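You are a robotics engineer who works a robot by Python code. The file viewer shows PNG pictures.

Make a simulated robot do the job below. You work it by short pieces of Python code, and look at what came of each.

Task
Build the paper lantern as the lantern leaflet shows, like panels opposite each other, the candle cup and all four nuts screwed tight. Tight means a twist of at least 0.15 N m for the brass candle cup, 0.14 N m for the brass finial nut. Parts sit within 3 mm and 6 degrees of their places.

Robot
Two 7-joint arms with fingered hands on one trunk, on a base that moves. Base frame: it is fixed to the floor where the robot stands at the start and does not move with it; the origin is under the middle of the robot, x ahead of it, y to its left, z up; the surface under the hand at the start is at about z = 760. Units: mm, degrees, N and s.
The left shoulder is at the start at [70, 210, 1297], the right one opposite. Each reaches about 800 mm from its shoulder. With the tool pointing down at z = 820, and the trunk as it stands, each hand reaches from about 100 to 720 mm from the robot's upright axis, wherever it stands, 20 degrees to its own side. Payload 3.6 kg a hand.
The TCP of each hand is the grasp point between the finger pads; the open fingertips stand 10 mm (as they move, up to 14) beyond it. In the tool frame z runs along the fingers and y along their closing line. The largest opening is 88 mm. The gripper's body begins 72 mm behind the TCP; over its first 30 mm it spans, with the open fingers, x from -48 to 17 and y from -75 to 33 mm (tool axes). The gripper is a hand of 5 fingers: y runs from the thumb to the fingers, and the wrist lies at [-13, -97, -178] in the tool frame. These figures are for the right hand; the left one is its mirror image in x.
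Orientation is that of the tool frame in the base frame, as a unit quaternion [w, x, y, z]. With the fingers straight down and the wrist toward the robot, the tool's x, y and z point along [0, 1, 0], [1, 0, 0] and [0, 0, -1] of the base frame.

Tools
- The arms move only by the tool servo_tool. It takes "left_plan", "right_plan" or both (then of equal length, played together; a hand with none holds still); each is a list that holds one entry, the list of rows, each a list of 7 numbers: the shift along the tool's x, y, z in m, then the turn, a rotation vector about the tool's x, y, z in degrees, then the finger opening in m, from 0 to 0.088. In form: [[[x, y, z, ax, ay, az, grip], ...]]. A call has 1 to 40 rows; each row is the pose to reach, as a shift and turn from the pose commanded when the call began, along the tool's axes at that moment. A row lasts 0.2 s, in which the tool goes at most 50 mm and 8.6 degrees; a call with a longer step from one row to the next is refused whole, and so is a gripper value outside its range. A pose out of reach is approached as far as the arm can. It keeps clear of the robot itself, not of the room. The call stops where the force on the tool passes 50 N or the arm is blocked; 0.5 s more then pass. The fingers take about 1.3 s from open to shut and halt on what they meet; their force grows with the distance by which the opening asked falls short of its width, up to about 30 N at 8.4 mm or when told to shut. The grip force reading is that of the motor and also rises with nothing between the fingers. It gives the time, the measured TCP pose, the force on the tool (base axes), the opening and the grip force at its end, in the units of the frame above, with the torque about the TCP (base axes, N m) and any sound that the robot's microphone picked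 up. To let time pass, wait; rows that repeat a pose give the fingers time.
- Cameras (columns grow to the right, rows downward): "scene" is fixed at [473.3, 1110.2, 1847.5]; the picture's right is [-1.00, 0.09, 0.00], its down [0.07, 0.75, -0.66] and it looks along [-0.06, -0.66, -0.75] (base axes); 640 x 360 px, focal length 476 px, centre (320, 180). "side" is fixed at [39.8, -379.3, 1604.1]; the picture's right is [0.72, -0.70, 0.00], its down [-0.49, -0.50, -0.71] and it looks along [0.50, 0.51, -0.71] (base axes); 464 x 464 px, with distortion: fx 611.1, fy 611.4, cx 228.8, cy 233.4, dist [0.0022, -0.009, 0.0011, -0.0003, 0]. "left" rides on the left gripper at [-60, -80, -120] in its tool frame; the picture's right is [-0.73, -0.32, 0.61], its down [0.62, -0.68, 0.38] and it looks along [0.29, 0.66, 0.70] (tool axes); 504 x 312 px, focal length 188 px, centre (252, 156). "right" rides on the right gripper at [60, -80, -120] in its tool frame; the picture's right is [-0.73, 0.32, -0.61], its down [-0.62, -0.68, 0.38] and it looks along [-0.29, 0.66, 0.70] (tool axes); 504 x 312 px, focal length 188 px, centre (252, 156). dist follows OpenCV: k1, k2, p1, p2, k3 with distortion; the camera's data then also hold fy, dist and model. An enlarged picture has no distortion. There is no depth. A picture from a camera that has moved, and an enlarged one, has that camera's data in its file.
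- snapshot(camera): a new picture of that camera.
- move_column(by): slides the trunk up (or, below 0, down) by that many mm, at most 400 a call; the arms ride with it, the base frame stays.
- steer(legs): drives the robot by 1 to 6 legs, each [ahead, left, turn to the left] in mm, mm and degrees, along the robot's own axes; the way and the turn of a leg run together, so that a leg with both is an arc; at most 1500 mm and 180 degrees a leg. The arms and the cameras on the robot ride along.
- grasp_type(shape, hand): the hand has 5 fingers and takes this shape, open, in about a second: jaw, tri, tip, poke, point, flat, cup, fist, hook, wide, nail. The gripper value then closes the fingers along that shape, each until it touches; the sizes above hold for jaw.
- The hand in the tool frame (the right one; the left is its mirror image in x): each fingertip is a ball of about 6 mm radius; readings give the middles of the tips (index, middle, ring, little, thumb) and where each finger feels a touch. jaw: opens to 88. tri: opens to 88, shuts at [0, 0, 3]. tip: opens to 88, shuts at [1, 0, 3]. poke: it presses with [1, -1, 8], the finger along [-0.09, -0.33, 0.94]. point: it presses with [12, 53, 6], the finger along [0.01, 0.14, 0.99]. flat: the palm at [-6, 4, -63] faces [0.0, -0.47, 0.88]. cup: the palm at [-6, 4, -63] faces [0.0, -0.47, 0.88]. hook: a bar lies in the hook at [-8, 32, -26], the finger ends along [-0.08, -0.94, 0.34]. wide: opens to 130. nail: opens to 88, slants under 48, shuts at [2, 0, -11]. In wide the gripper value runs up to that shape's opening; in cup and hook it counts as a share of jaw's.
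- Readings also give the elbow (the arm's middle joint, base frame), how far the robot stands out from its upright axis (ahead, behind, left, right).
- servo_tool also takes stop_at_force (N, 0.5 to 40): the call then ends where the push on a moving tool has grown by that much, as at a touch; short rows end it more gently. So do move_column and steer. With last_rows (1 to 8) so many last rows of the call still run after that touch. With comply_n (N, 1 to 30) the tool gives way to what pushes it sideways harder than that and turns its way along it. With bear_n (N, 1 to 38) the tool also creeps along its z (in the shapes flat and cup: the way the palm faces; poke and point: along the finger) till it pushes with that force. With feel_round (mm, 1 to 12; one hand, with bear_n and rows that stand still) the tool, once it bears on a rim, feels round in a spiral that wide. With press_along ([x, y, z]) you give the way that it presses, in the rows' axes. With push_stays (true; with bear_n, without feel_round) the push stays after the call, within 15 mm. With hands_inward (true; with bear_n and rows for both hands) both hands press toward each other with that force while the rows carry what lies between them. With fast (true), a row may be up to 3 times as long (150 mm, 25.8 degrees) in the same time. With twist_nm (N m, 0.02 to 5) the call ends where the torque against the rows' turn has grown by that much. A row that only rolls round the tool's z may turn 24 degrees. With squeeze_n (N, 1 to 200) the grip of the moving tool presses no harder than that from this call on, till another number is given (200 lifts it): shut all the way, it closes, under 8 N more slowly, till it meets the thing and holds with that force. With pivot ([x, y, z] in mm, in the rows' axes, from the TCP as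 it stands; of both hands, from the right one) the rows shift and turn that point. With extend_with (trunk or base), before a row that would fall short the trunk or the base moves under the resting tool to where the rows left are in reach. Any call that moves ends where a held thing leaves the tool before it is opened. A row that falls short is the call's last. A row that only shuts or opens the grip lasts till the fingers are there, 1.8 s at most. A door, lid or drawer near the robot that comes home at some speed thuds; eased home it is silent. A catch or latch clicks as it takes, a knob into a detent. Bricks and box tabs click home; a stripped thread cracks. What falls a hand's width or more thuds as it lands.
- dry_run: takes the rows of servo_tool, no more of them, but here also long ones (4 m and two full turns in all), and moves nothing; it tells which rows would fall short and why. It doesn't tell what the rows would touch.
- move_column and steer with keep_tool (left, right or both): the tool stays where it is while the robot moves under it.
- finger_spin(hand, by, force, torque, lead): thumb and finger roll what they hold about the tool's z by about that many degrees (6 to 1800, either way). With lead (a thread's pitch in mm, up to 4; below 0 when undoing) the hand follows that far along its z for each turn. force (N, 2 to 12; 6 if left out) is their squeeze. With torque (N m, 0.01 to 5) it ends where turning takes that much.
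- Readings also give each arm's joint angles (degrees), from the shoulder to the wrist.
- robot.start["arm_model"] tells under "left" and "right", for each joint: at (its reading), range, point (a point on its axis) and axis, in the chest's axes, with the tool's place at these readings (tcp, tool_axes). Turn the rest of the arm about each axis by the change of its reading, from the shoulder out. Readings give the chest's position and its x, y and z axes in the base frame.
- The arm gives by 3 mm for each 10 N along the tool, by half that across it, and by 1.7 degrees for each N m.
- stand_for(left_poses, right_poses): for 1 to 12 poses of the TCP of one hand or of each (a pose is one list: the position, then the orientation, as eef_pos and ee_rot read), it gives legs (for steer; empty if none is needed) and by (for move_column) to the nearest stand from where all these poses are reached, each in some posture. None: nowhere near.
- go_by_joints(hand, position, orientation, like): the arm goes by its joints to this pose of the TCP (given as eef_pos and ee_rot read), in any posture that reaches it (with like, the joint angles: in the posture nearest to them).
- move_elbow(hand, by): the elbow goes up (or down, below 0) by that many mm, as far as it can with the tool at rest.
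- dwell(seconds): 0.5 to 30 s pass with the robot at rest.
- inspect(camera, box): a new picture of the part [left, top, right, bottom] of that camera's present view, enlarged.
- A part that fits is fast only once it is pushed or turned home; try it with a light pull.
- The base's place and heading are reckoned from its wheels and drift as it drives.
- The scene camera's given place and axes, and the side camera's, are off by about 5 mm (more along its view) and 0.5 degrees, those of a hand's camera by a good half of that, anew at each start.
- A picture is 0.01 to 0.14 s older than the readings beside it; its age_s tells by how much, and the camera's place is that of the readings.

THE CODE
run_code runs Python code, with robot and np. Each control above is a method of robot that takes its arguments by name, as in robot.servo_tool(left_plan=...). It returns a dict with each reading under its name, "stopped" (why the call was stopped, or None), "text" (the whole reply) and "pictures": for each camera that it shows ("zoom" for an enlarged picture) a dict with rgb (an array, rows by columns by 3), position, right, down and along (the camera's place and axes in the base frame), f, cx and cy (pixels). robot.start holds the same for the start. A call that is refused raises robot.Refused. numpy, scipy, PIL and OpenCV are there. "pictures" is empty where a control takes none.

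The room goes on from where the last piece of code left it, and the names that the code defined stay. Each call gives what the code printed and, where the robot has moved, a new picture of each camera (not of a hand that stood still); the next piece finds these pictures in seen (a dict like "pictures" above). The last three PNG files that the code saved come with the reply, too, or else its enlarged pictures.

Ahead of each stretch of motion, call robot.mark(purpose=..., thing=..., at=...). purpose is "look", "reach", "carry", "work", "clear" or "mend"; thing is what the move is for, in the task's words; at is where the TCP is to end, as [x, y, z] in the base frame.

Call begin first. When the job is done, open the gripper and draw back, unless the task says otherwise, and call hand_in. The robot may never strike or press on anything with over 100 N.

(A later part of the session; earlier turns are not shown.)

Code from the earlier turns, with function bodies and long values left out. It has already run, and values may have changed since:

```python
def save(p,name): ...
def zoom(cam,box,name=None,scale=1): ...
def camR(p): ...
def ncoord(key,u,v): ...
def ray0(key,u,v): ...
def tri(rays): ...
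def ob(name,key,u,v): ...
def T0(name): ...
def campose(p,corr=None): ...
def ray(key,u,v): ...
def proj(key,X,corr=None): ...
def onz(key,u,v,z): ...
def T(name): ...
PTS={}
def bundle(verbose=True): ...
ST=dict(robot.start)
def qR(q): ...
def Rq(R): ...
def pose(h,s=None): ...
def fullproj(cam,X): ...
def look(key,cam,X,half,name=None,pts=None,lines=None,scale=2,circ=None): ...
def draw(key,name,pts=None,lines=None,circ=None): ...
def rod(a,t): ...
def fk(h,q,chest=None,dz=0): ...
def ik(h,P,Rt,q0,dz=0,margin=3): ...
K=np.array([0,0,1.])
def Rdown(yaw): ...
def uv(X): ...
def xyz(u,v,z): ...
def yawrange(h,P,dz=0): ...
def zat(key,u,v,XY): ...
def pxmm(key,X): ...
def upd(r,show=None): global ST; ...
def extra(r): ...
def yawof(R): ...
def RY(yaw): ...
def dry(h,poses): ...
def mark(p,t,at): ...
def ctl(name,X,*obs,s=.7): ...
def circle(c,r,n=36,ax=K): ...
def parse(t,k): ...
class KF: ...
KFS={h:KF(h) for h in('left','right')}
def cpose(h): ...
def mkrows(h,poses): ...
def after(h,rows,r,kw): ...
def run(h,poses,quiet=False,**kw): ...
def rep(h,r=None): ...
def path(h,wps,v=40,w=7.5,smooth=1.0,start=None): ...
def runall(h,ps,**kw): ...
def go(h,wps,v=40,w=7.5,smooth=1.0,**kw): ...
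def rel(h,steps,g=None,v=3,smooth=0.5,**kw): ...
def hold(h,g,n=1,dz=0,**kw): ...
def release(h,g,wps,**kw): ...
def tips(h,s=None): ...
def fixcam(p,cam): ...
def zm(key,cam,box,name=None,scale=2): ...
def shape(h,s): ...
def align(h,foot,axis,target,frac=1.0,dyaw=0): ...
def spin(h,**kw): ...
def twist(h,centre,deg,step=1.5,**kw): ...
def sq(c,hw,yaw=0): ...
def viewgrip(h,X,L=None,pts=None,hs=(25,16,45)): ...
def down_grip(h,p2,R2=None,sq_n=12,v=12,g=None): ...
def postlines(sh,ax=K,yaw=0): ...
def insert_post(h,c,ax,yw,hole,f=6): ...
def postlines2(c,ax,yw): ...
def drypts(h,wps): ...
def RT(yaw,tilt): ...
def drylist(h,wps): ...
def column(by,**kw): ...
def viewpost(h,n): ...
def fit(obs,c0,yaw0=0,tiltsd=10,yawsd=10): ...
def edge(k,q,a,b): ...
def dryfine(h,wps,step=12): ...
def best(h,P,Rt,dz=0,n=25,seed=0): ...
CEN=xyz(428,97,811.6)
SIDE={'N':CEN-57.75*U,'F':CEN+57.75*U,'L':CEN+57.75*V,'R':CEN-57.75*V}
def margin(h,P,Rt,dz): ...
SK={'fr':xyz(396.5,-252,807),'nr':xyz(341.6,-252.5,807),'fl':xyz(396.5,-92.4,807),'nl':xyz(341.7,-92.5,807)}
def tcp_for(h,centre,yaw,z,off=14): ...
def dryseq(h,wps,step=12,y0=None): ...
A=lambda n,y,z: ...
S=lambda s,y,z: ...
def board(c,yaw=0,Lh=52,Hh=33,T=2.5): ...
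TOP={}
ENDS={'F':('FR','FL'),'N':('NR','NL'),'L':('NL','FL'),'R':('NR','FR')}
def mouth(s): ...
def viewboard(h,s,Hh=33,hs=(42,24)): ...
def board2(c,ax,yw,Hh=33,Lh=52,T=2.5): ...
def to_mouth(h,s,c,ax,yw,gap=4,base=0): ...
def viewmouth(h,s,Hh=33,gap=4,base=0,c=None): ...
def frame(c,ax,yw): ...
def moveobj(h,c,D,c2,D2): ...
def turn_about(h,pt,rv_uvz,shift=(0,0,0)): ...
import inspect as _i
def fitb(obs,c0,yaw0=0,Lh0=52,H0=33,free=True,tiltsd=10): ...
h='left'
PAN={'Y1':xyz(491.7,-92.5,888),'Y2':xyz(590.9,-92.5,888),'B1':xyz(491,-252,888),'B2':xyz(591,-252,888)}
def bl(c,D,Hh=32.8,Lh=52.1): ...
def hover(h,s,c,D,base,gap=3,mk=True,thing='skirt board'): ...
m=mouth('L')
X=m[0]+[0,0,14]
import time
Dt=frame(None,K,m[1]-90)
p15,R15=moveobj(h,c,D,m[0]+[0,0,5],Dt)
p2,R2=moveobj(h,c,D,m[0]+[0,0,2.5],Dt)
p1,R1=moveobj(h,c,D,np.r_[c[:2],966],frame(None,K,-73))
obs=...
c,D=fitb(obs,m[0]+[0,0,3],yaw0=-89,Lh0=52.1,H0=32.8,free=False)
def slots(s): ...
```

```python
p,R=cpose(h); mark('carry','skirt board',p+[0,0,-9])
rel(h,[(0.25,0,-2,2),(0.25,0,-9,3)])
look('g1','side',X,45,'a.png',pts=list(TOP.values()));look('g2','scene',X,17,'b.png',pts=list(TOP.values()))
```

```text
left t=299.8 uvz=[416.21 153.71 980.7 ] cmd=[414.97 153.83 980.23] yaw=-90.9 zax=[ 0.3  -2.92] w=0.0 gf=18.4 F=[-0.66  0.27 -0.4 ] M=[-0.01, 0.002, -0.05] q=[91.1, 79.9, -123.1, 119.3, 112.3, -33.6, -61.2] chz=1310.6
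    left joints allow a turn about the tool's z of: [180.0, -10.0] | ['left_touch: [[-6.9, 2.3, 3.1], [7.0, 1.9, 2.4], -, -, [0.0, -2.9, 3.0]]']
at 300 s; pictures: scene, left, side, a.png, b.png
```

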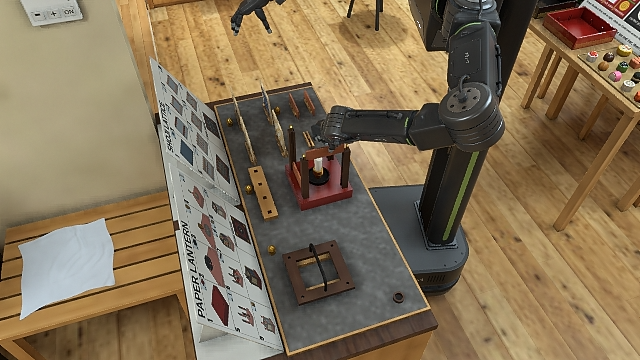

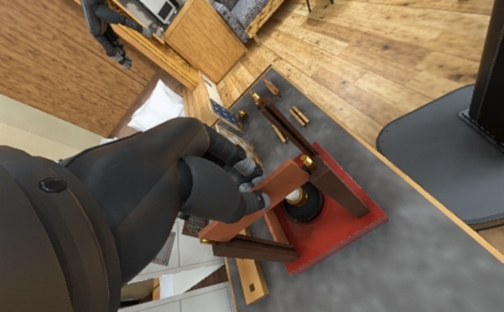

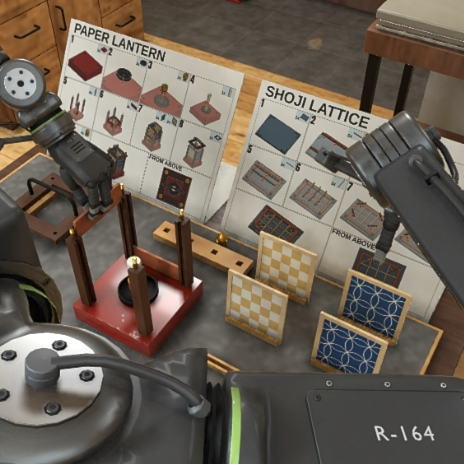

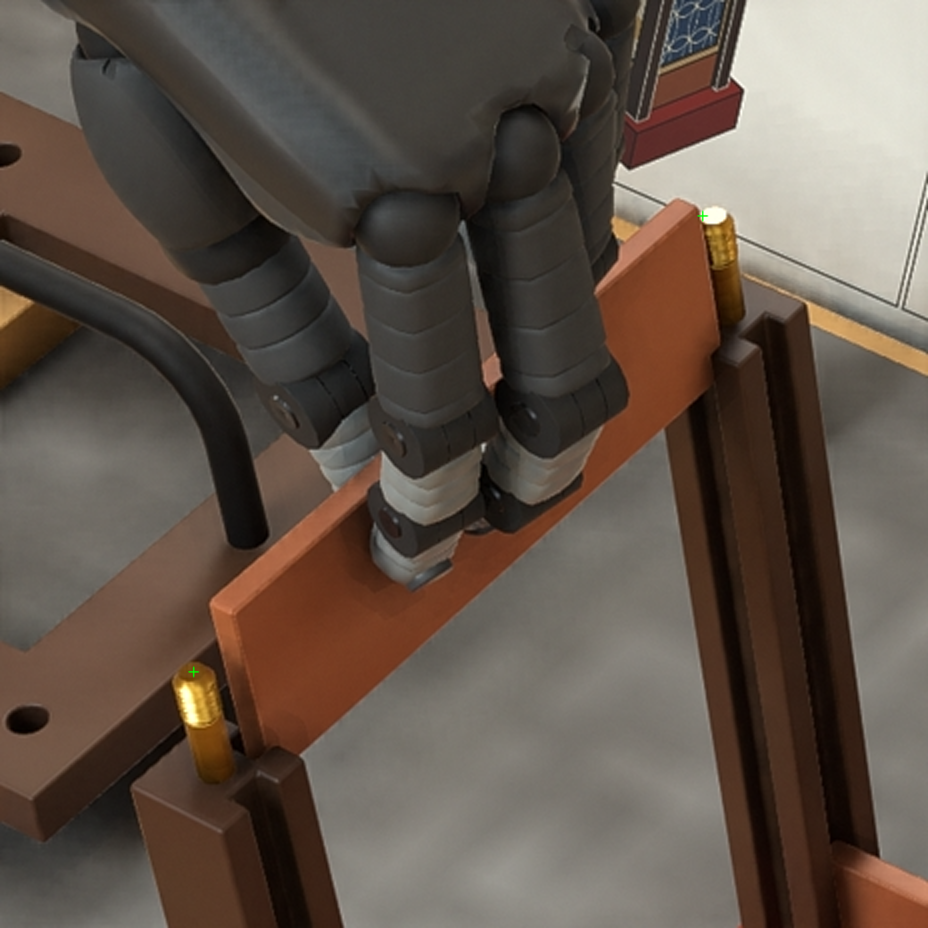

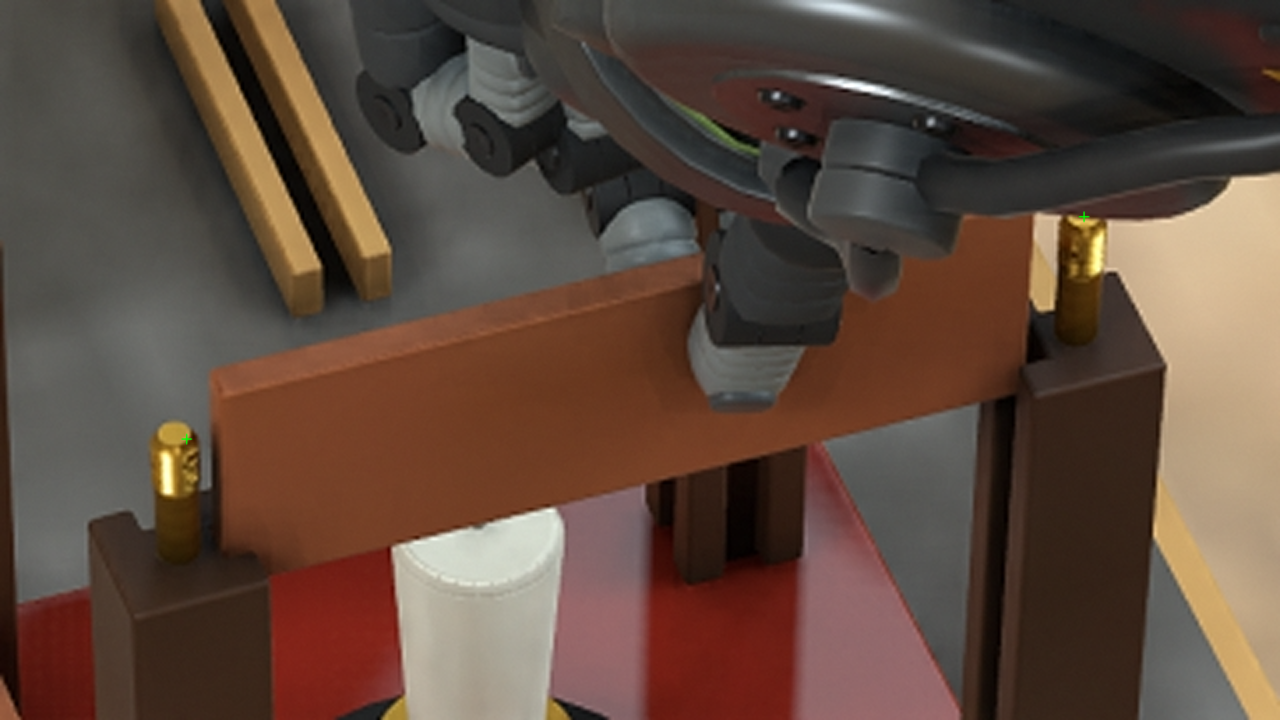

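```python
p,R=cpose(h); p2=np.r_[(p+xyz(-1.1,0.9,0))[:2],837.3]
mark('carry','skirt board',p2)
ps=path(h,[(np.r_[p2[:2],960],None,0,5),(p2+[0,0,8],None,0,5),(p2,None,0,2.5)],smooth=0.6)
r=dry(h,ps)
if 'every row' in r['text']: r=run(h,ps,stop_at_force=5)
X=SIDE['L']+[0,0,20]
look('f1','side',X,60,'a.png');look('f2','scene',X,30,'b.png');look('f3',h,X,80,'c.png')
```

```text
dry 32 : every row is in reach | left fingertips at the last pose, as now bent (base frame): [[360.0, 243.0, 834.0], [373.0, 247.0, 834.0], [384.0, 261.0, 891.0], [393.0, 264.0, 895.0], [364.0, 257.0, 833.0]]
left t=306.5 uvz=[414.59 154.63 836.4 ] cmd=[414.01 154.71 837.13] yaw=-90.9 zax=[ 0.29 -2.92] w=0.0 gf=17.6 F=[0.46 0.2  1.4 ] M=[0.002, 0.01, 0.0] q=[60.5, 65.1, -113.0, 97.7, 130.9, -20.5, -90.1] chz=1314.7
    left joints allow a turn about the tool's z of: [190.0, -70.0] | ['left_touch: [[-8.5, 1.4, 3.0], [6.1, 1.2, 2.9], -, -, [0.4, -3.2, 3.5]]']
at 306 s; pictures: scene, left, side, a.png, b.png, c.png
```

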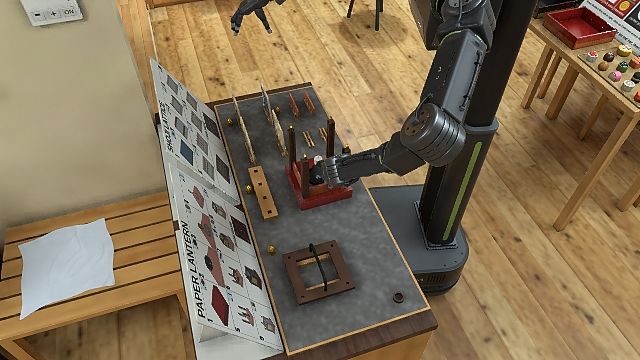

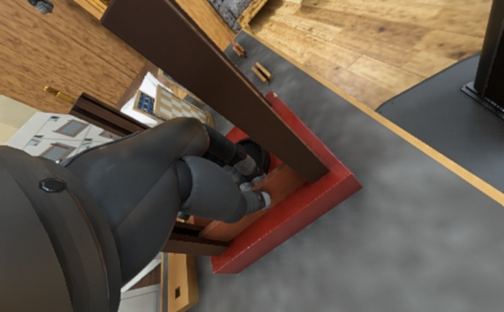

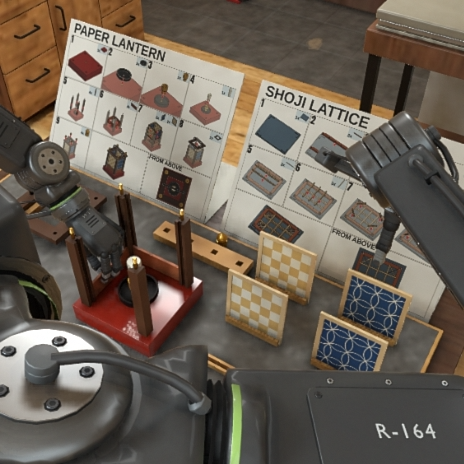

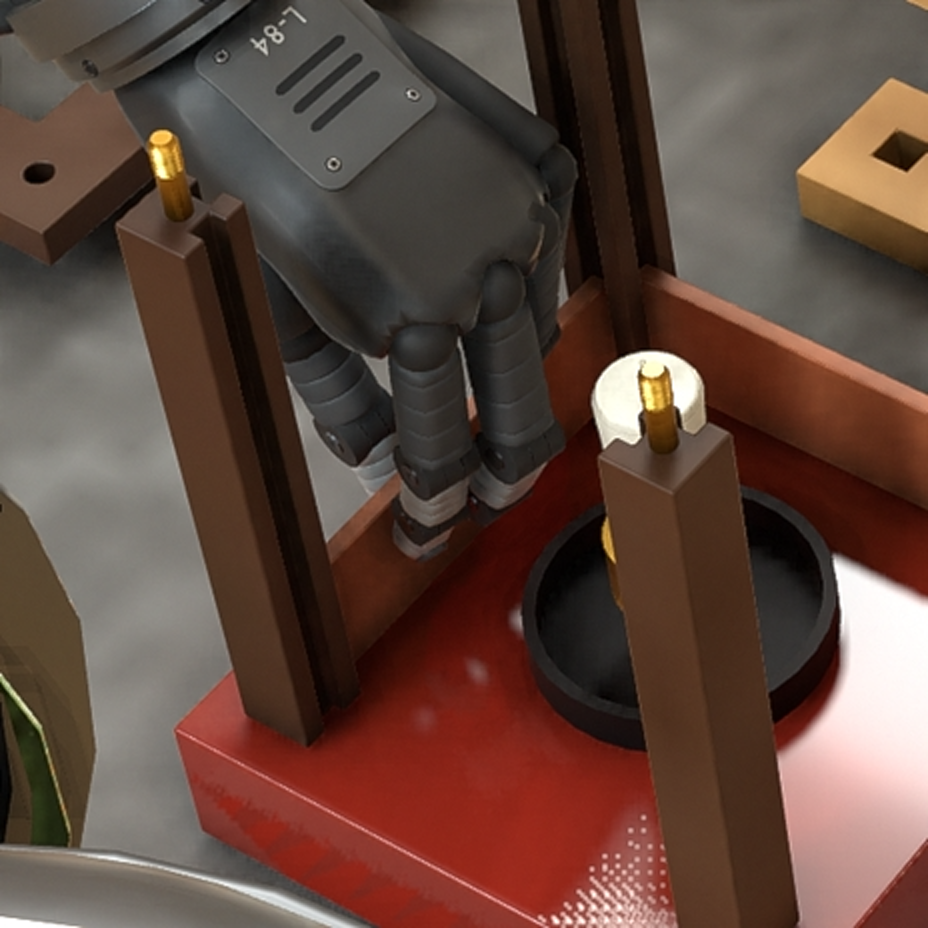

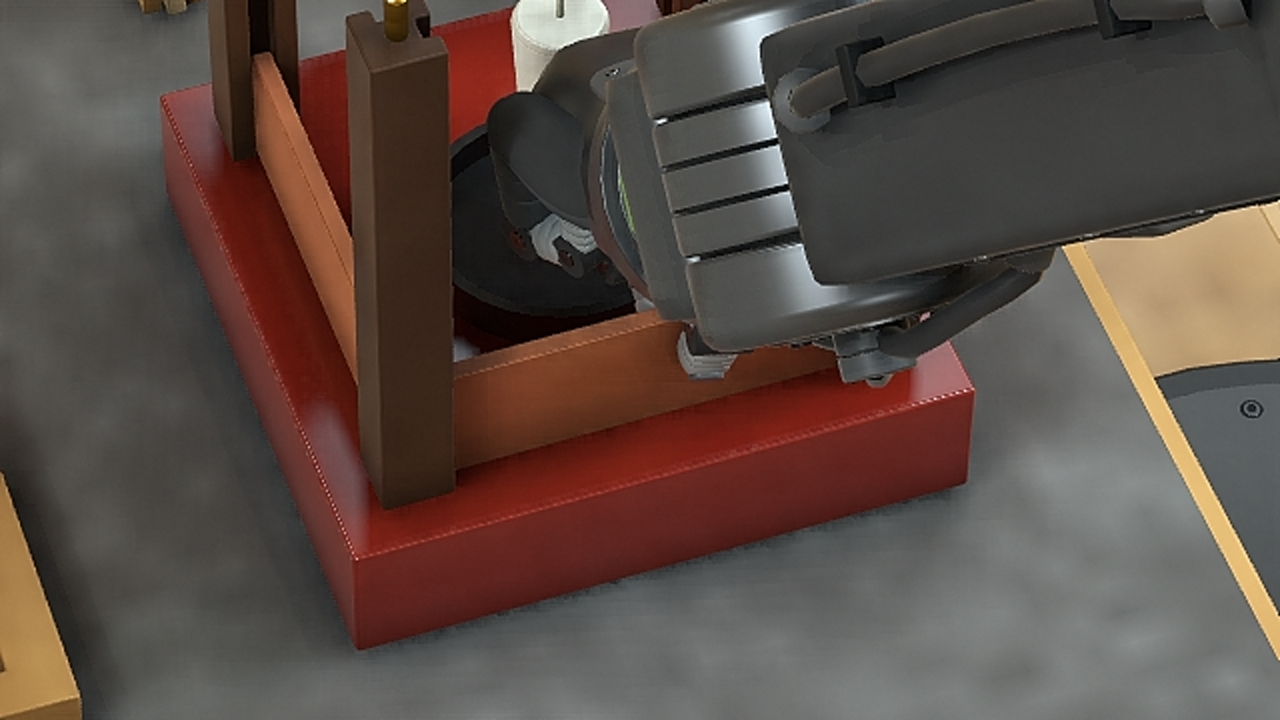

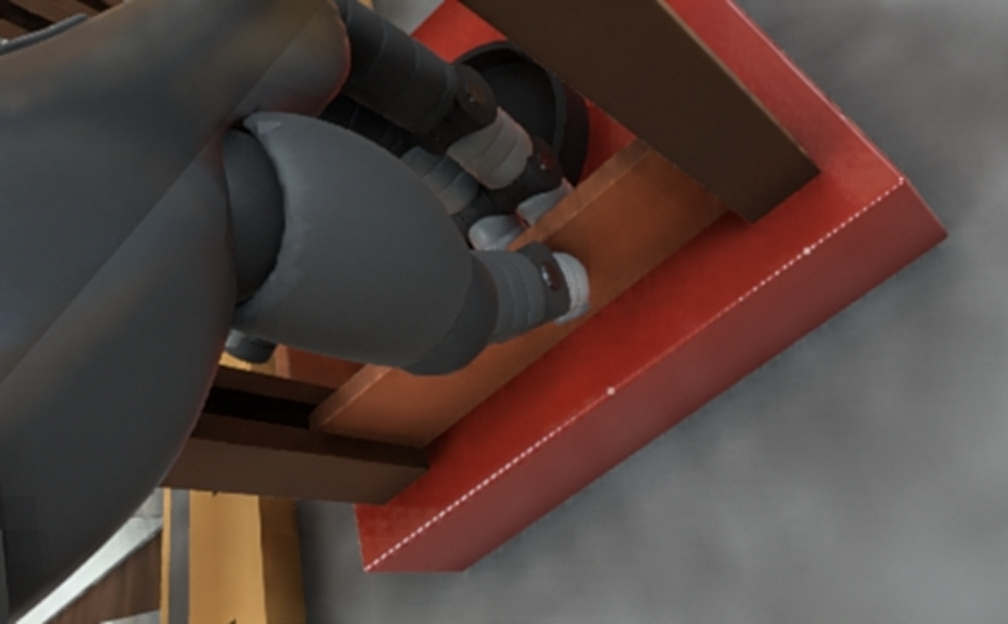

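```python
NUT={'n1':xyz(617.4,278.4,795),'n2':xyz(630,80,795),'n3':xyz(455.8,-252.4,795),'n4':xyz(621.6,-246,795)}
cases=[('right','pick fr',tcp_for('right',SK['fr'],0,800),0),('right','R top',tcp_for('right',mouth('R')[0],90,1020),90),('right','R low',tcp_for('right',mouth('R')[0],90,838),90),
('right','pick nr',tcp_for('right',SK['nr'],0,800),0),('right','N top',tcp_for('right',mouth('N')[0],-5,1020),-5),('right','N low',tcp_for('right',mouth('N')[0],-5,838),-5),
('right','pN',np.r_[mouth('N')[0][:2],1095],0),('right','pF',np.r_[mouth('F')[0][:2],1095],0),('right','pL',np.r_[mouth('L')[0][:2],1095],90),('right','pR',np.r_[mouth('R')[0][:2],1095],90),
('right','B2',PAN['B2']-[0,0,7],0),('right','Y2',PAN['Y2']-[0,0,7],0),('right','n4',NUT['n4'],0),('right','n3',NUT['n3'],0),('right','n2',NUT['n2'],20),
('left','frame',xyz(527,382,840),0),('left','frame on',np.r_[CEN[:2],1045],0),('left','n1',NUT['n1'],0),('left','n2',NUT['n2'],-20)]
offs=[(0,0),(0,60),(0,100),(-40,80)]
for hh,n,P,y in cases: print(hh,n,[[margin(hh,P-xyz(a,b,0),RY(y),dz) for dz in(-30,40)] for a,b in offs])
```

```text
right pick fr [[15, 15], [15, 15], [15, 15], [15, 15]]
right R top [[15, 15], [15, 15], [15, 15], [15, 15]]
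right R low [[15, 15], [15, 15], [15, 15], [15, 15]]
right pick nr [[15, 15], [15, 15], [15, 15], [15, 15]]
right N top [[1, 1], [6, 6], [6, 6], [6, 6]]
right N low [[1, 6], [6, 15], [6, 15], [6, 15]]
right pN [[6, 1], [15, 6], [15, 15], [15, 15]]
right pF [[6, 6], [15, 15], [15, 15], [15, 15]]
right pL [[6, 6], [15, 15], [15, 15], [15, 15]]
right pR [[15, 15], [15, 15], [15, 15], [15, 15]]
right B2 [[15, 15], [15, 15], [15, 15], [15, 0]]
right Y2 [[15, 15], [15, 15], [15, 15], [15, 15]]
right n4 [[15, 0], [0, 0], [0, 0], [0, 0]]
right n3 [[15, 15], [15, 15], [15, 15], [15, 15]]
right n2 [[0, 0], [0, 0], [0, 0], [0, 0]]
left frame [[15, 15], [15, 15], [15, 15], [15, 6]]
left frame on [[0, 1], [1, 6], [6, 6], [6, 6]]
left n1 [[6, 6], [15, 6], [15, 6], [6, 15]]
left n2 [[6, 6], [15, 15], [15, 15], [15, 0]]
at 306 s; pictures: none, as the robot has not moved
```

```python
h='left'
p,R=cpose(h); top=np.r_[p[:2],1003]; park=xyz(500,292,945)
ps=release(h,16,[(top,None,16,30),(top+xyz(20,50,5),RY(-70),20),(park,RY(0),30)],smooth=0.8)
r=dry(h,ps)
if 'every row' in r['text']:
    mark('clear','skirt board',park); run(h,ps)
print(ST['robot x, y, heading'])
look('f1','side',CEN+[0,0,80],110,'a.png',pts=list(TOP.values()));look('f2','scene',CEN+[0,0,80],48,'b.png',pts=list(TOP.values()))
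```

```text
dry 21 : every row is in reach | left fingertips at the last pose, as now bent (base frame): [[423.0, 398.0, 941.0], [419.0, 411.0, 940.0], [407.0, 423.0, 999.0], [404.0, 433.0, 1003.0], [410.0, 402.0, 941.0]]
left t=312.0 uvz=[501.99 291.75 944.  ] cmd=[500.67 291.87 944.66] yaw=-0.1 zax=[-0.04 -0.03] w=27.1 gf=0.1 F=[ 0.49 -0.53  0.5 ] M=[-0.034, -0.012, -0.02] q=[80.7, 86.4, -119.4, 117.1, 23.8, -40.6, 82.2] chz=1314.3
    left joints allow a turn about the tool's z of: [20.0, -120.0] | []
[-3.4, 1.5, -0.3]
at 312 s; pictures: scene, left, side, a.png, b.png
```

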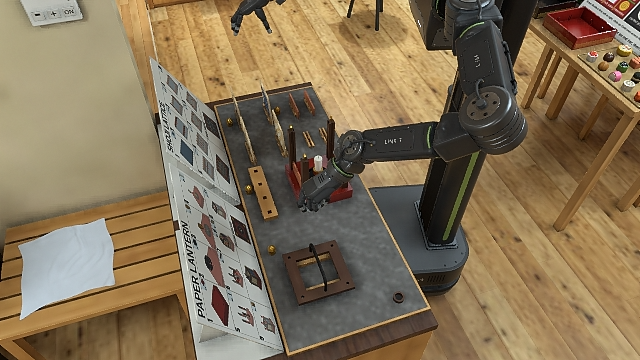

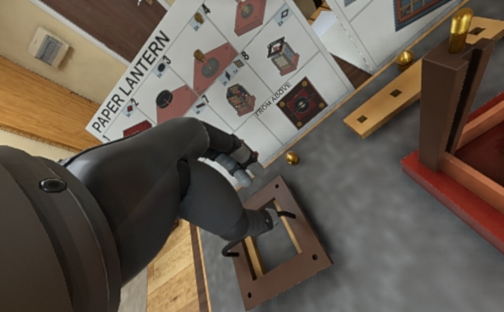

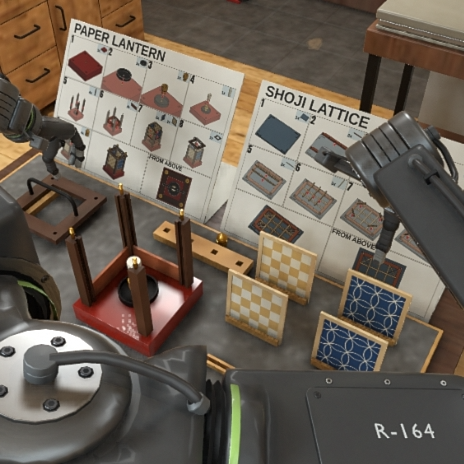

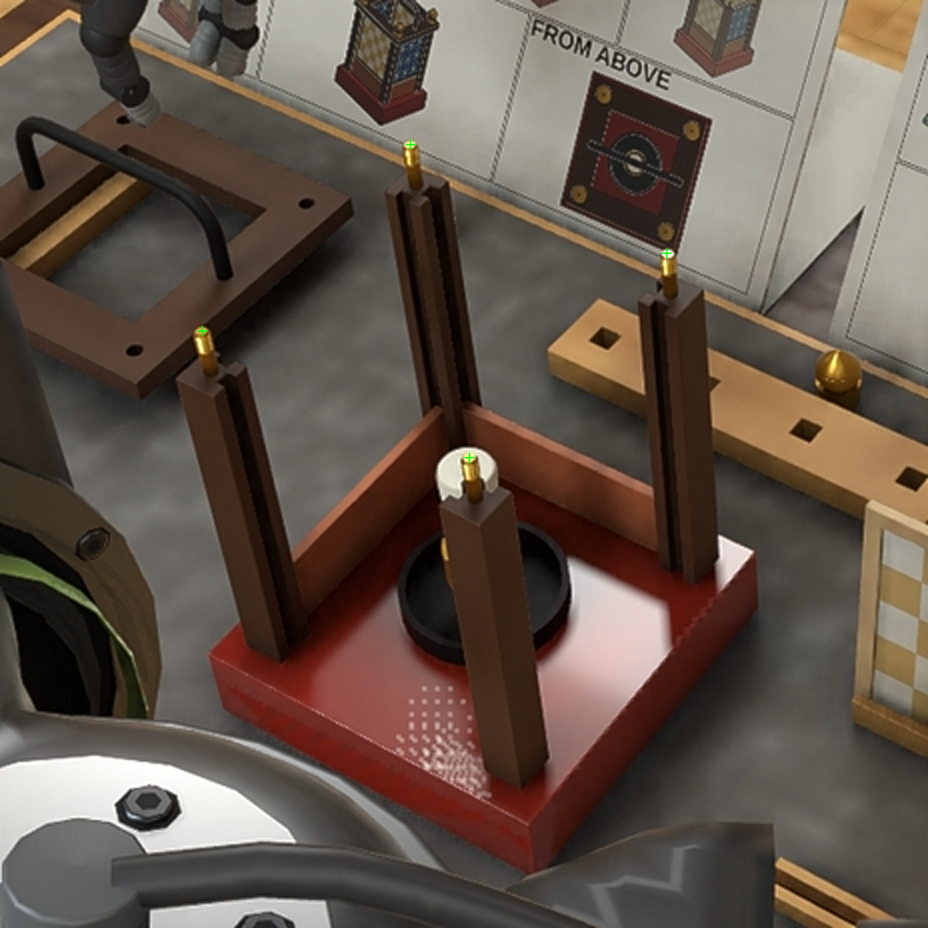

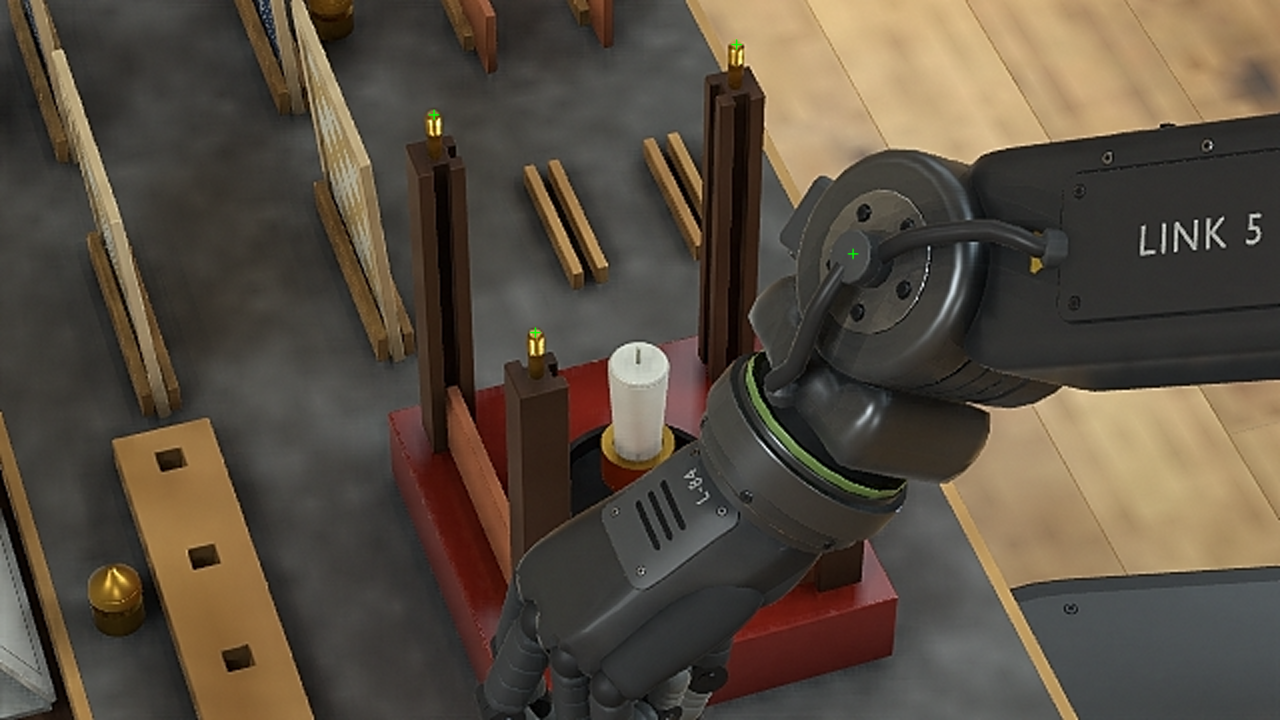

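```python
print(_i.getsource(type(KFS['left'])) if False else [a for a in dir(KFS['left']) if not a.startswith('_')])
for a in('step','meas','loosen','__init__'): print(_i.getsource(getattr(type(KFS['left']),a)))
print({k:uv(np.array(v)) for k,v in PTS.items() if k.startswith('t') or 'nut' in k})
look('s0L','left',xyz(527,382,799),60,'a.png'); look('s0R','right',xyz(450,-240,800),80,'b.png')
r0={k:ST[k] for k in('left_eef_pos','right_eef_pos','left_ee_rot','right_ee_rot','robot x, y, heading')}; print(r0)
```

```text
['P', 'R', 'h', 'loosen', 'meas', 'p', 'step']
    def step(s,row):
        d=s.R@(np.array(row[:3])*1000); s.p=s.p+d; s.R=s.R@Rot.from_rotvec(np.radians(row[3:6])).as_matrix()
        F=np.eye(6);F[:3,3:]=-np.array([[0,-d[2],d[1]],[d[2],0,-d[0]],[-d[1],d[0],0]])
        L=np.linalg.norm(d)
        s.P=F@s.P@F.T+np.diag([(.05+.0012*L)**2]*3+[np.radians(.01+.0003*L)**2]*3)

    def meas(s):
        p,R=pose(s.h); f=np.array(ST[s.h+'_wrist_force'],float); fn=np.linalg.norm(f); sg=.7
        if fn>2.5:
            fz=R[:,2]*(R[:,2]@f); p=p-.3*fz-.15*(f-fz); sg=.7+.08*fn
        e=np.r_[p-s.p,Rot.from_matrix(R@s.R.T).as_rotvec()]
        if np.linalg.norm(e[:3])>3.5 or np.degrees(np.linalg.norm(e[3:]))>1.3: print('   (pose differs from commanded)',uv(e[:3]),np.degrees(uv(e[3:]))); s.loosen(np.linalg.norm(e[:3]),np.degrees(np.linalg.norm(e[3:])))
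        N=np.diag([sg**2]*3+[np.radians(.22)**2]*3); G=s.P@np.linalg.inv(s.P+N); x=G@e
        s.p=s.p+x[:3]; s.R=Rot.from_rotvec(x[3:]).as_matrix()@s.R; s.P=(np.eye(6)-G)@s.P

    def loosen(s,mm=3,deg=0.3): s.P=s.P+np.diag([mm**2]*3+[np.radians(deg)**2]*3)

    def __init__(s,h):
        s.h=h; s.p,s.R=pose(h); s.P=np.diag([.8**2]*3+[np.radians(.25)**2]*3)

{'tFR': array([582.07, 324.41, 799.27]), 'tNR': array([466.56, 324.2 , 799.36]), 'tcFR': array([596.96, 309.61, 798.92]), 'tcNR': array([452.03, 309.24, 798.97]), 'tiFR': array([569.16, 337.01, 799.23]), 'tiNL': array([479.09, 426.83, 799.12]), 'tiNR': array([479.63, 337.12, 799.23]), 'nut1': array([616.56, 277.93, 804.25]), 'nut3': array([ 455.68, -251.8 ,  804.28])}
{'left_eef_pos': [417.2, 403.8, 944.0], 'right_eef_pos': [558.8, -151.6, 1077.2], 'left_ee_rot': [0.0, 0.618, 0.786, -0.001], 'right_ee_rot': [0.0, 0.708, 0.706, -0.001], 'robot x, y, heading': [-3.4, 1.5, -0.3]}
at 312 s; pictures: a.png, b.png
```

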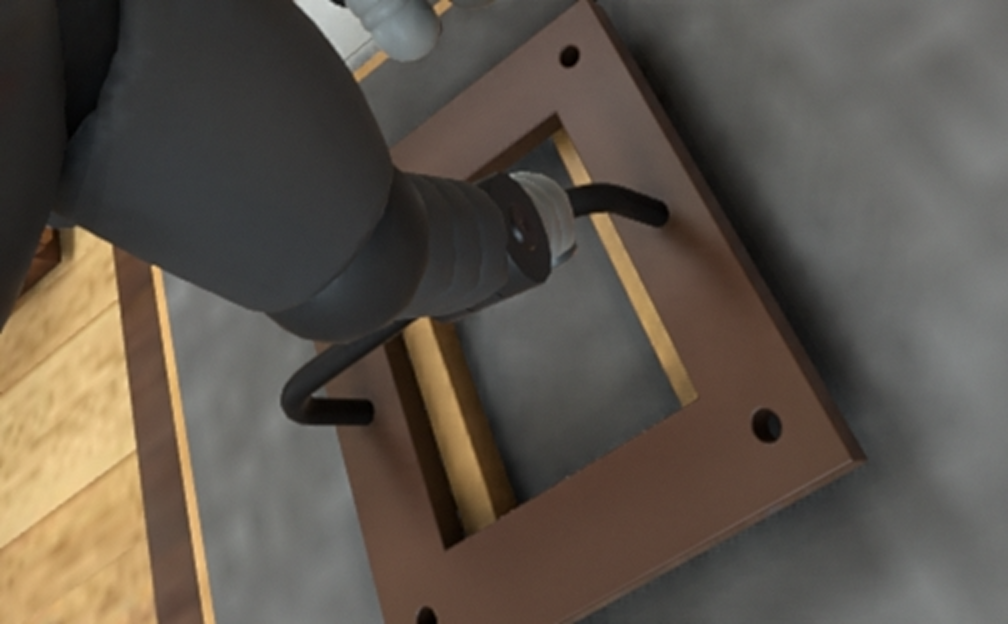

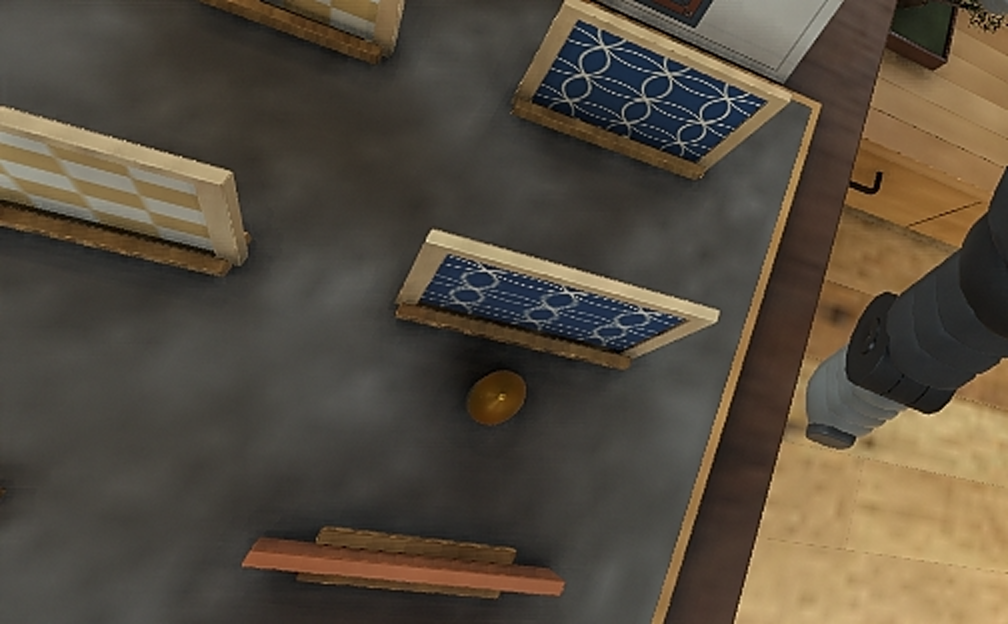

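```python
d=xyz(0,90,0)
mark('reach','skirt board',cpose('right')[0]+d)
r=upd(robot.steer(legs=[[float(d[0]),float(d[1]),0]])); print(extra(r)); time.sleep(1)
for hh in KFS: KFS[hh]=type(KFS[hh])(hh)
rep('left');rep('right');print(ST['robot x, y, heading'])
look('s1L','left',xyz(527,382,799),75,'a.png',pts=[PTS[k] for k in('tFR','tNR','tcFR','tcNR','nut1')]); look('s1R','right',xyz(450,-200,800),90,'b.png',pts=[PTS['nut3']],lines=board(SK['fr']))
print('before',uv(onz('s0L',569,56,799.3)),uv(onz('s0L',767,425,799.3)),uv(onz('s0R',501,397,804.3)),uv(onz('s0R',243,566,807)),uv(onz('s0R',563,596,807)))
```

```text
left t=313.6 uvz=[502.52 385.88 942.8 ] cmd=[502.52 385.88 942.8 ] yaw=-0.1 zax=[-0.11 -0.23] w=27.1 gf=0.0 F=[-0.19 -0.36  0.5 ] M=[-0.022, -0.005, 0.02] q=[80.7, 86.4, -119.4, 117.0, 23.8, -40.6, 82.1] chz=1312.8
right t=313.6 uvz=[ 507.69 -188.48 1078.8 ] cmd=[ 507.69 -188.48 1078.8 ] yaw=-14.0 zax=[-0.14 -0.22] w=87.6 gf=0.1 F=[0.07 0.29 0.2 ] M=[0.002, 0.01, -0.02] q=[75.3, 45.7, -82.0, 108.6, 45.9, -74.4, 66.7] chz=1312.8
[-19.9, 89.1, 0.0]
before [582.98 323.93 799.3 ] [466.7  323.68 799.3 ] [ 457.11 -254.43  804.3 ] [ 395.37 -202.01  807.  ] [ 394.93 -307.03  807.  ]
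at 314 s; pictures: scene, right, left, side, a.png, b.png
```

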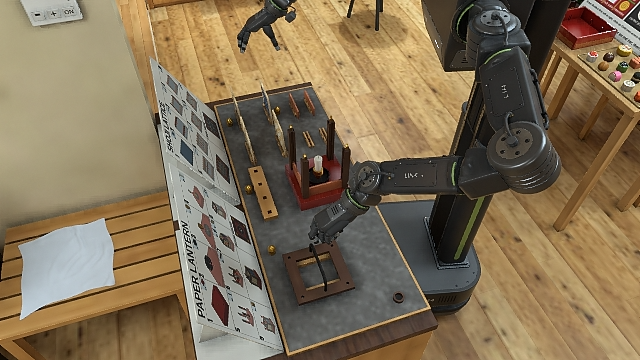

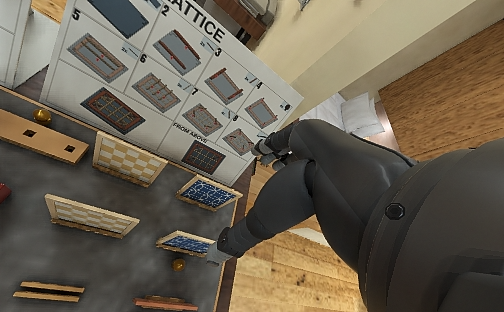

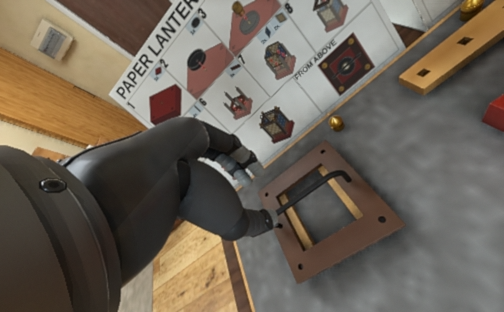

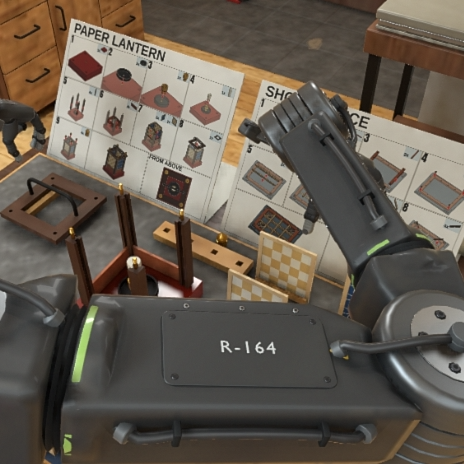

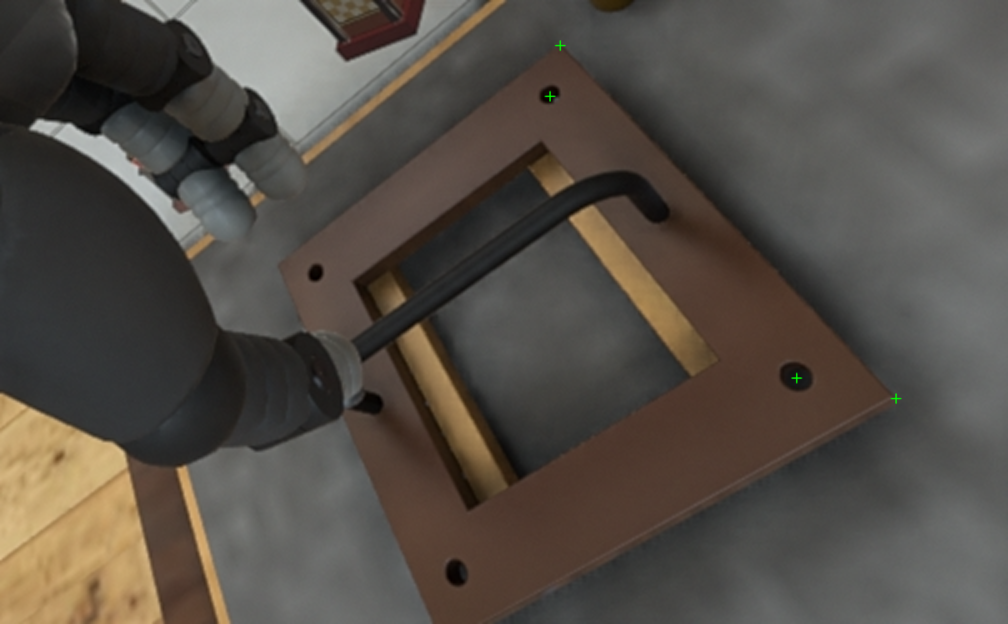

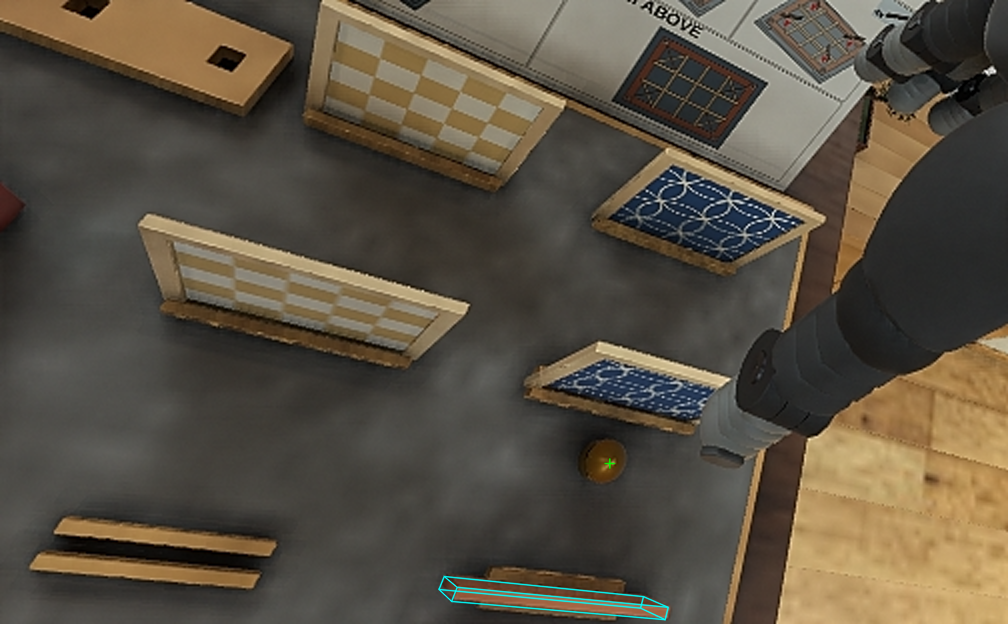

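```python
h='right'
Pg=tcp_for(h,SK['fr'],0,800); Rg=RY(0)
mark('reach','skirt board',Pg)
shape(h,'tri')
ps=path(h,[(np.r_[Pg[:2],900],Rg,26),(np.r_[Pg[:2],835],None,26,25)],smooth=1.0); r=dry(h,ps)
if 'every row' in r['text']: run(h,ps)
time.sleep(.7)
cs=[(t,6) for t in tips(h)[[0,1,4]]]
look('f2','scene',SK['fr']+[0,0,15],22,'b.png',lines=board(SK['fr']),circ=cs);look('f3',h,SK['fr'],90,'c.png',lines=board(SK['fr']),circ=cs)
```

```text
(pose differs from commanded) [ 0.52 -4.15 -2.9 ] [ 0.16 -0.04 -0.  ]
right tri 86.4 [[7.3, 49.4, 1.9], [-7.7, 50.3, 2.7], [-21.1, -5.4, -42.9], [-30.6, -8.1, -46.0], [0.0, -49.9, 1.0]]
dry 10 : every row is in reach | right fingertips at the last pose, as now bent (base frame): [[486.0, -117.0, 835.0], [490.0, -131.0, 834.0], [440.0, -158.0, 880.0], [440.0, -168.0, 883.0], [392.0, -148.0, 836.0]]
right t=317.4 uvz=[ 396.09 -237.71  834.1 ] cmd=[ 396.18 -237.83  834.54] yaw=-0.1 zax=[-0.06 -0.03] w=26.7 gf=0.0 F=[-0.17 -0.27  0.6 ] M=[-0.032, -0.003, 0.0] q=[46.3, 55.1, -91.9, 100.6, 13.5, -37.8, 70.4] chz=1314.0
    right joints allow a turn about the tool's z of: [50.0, -40.0] | []
at 317 s; pictures: scene, right, left, side, b.png, c.png
```

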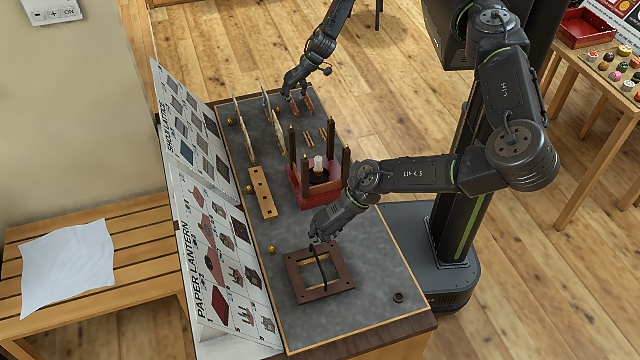

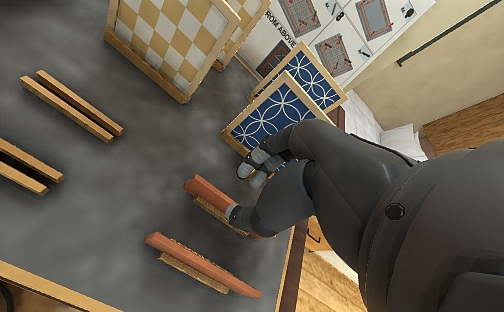

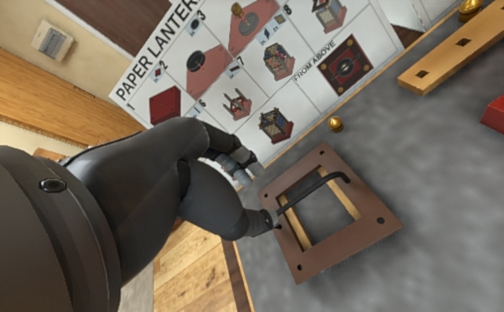

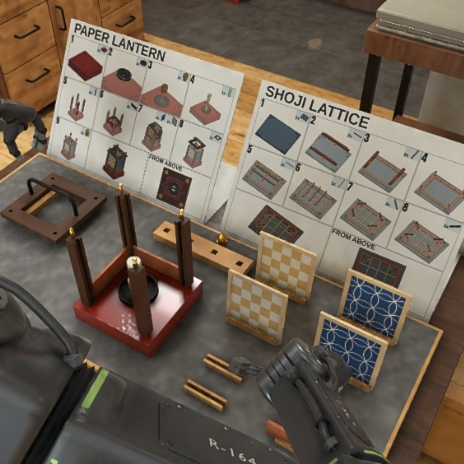

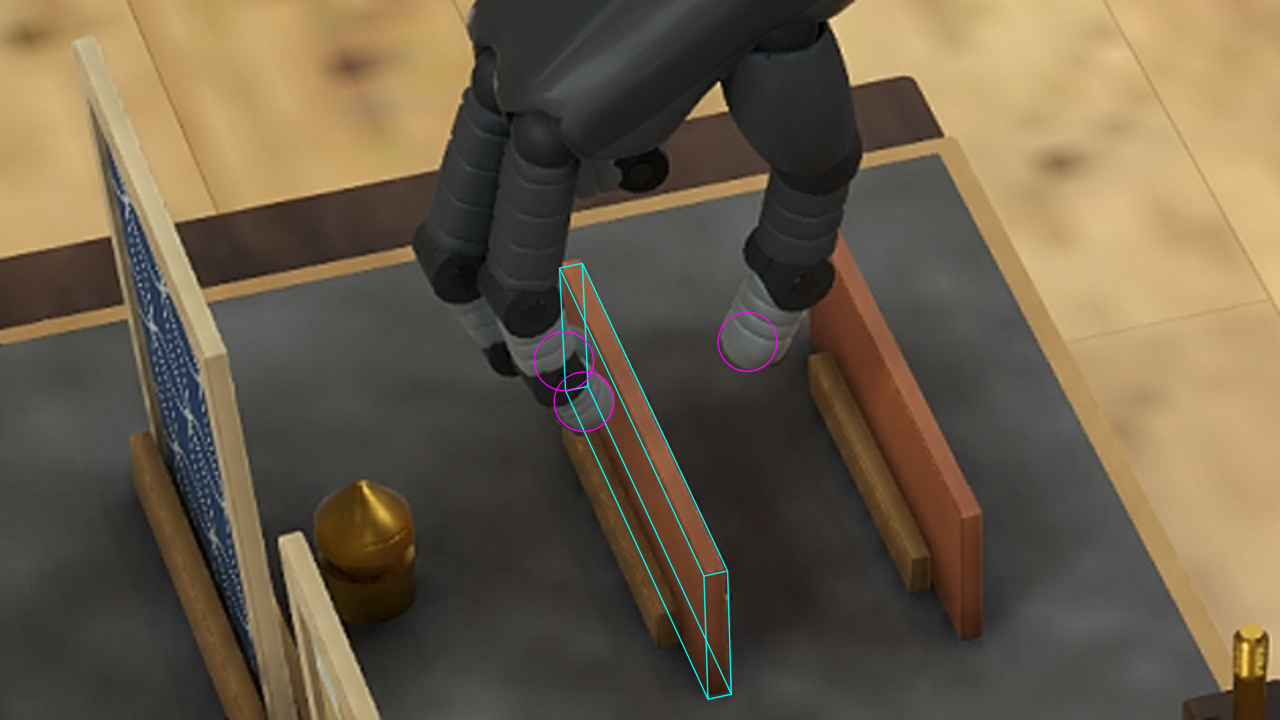

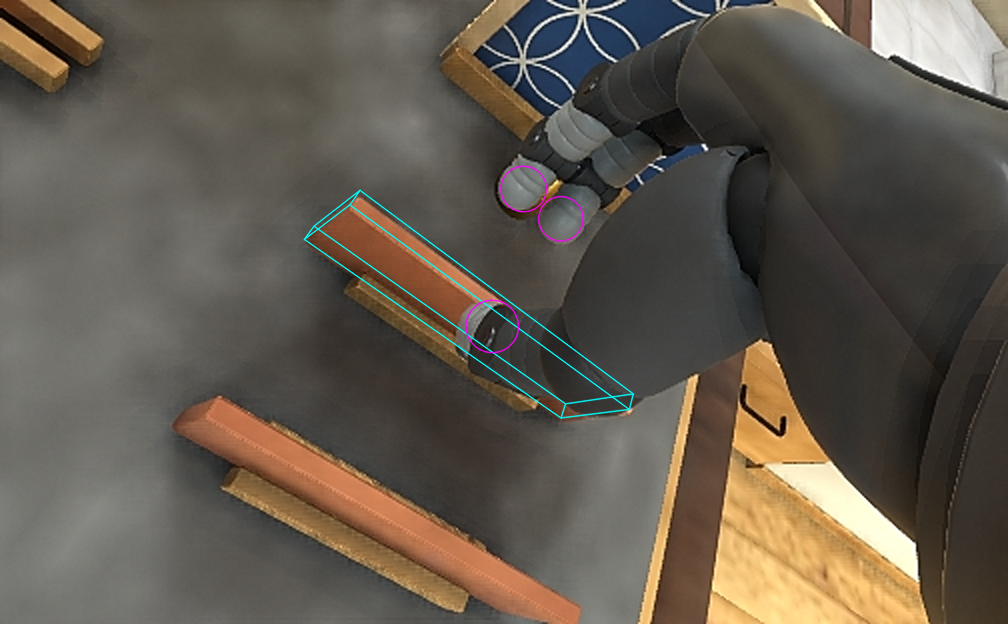

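```python
for n in PAN: look('P'+n+'s','side',PAN[n]-[0,0,45],48); look('P'+n+'c','scene',PAN[n]-[0,0,45],30)
for n in NUT: look('N'+n+'s','side',NUT[n],14); look('N'+n+'c','scene',NUT[n],8)
look('TFs','side',xyz(524,382,810),60); look('TFc','scene',xyz(524,382,810),36)
Pg2=Pg+xyz(-0.6,0,0)
down_grip(h,Pg2,Rg,sq_n=18,v=12,g=22); time.sleep(1.5)
look('f2','scene',SK['fr']+[0,0,15],22,'b.png',lines=board(SK['fr']));look('f3',h,SK['fr'],90,'c.png',lines=board(SK['fr']))
```

```text
right t=320.8 uvz=[ 396.51 -239.36  801.2 ] cmd=[ 395.92 -238.31  800.2 ] yaw=-0.1 zax=[ 0.02 -0.05] w=0.0 gf=17.7 F=[ 3.71 -1.23  1.  ] M=[0.044, -0.073, -0.07] q=[42.3, 51.7, -90.6, 94.0, 9.3, -34.4, 72.3] chz=1313.9
    right joints allow a turn about the tool's z of: [60.0, -320.0] | ['right_touch: [[7.7, 0.3, 4.3], [-3.8, 0.7, 3.4], -, -, [1.2, -5.6, 1.4]]']
    tips [8.6, 3.8, 4.1] [-5.3, 3.6, 2.9] [1.2, -8.0, 2.3]
at 321 s; pictures: scene, right, side, b.png, c.png
```

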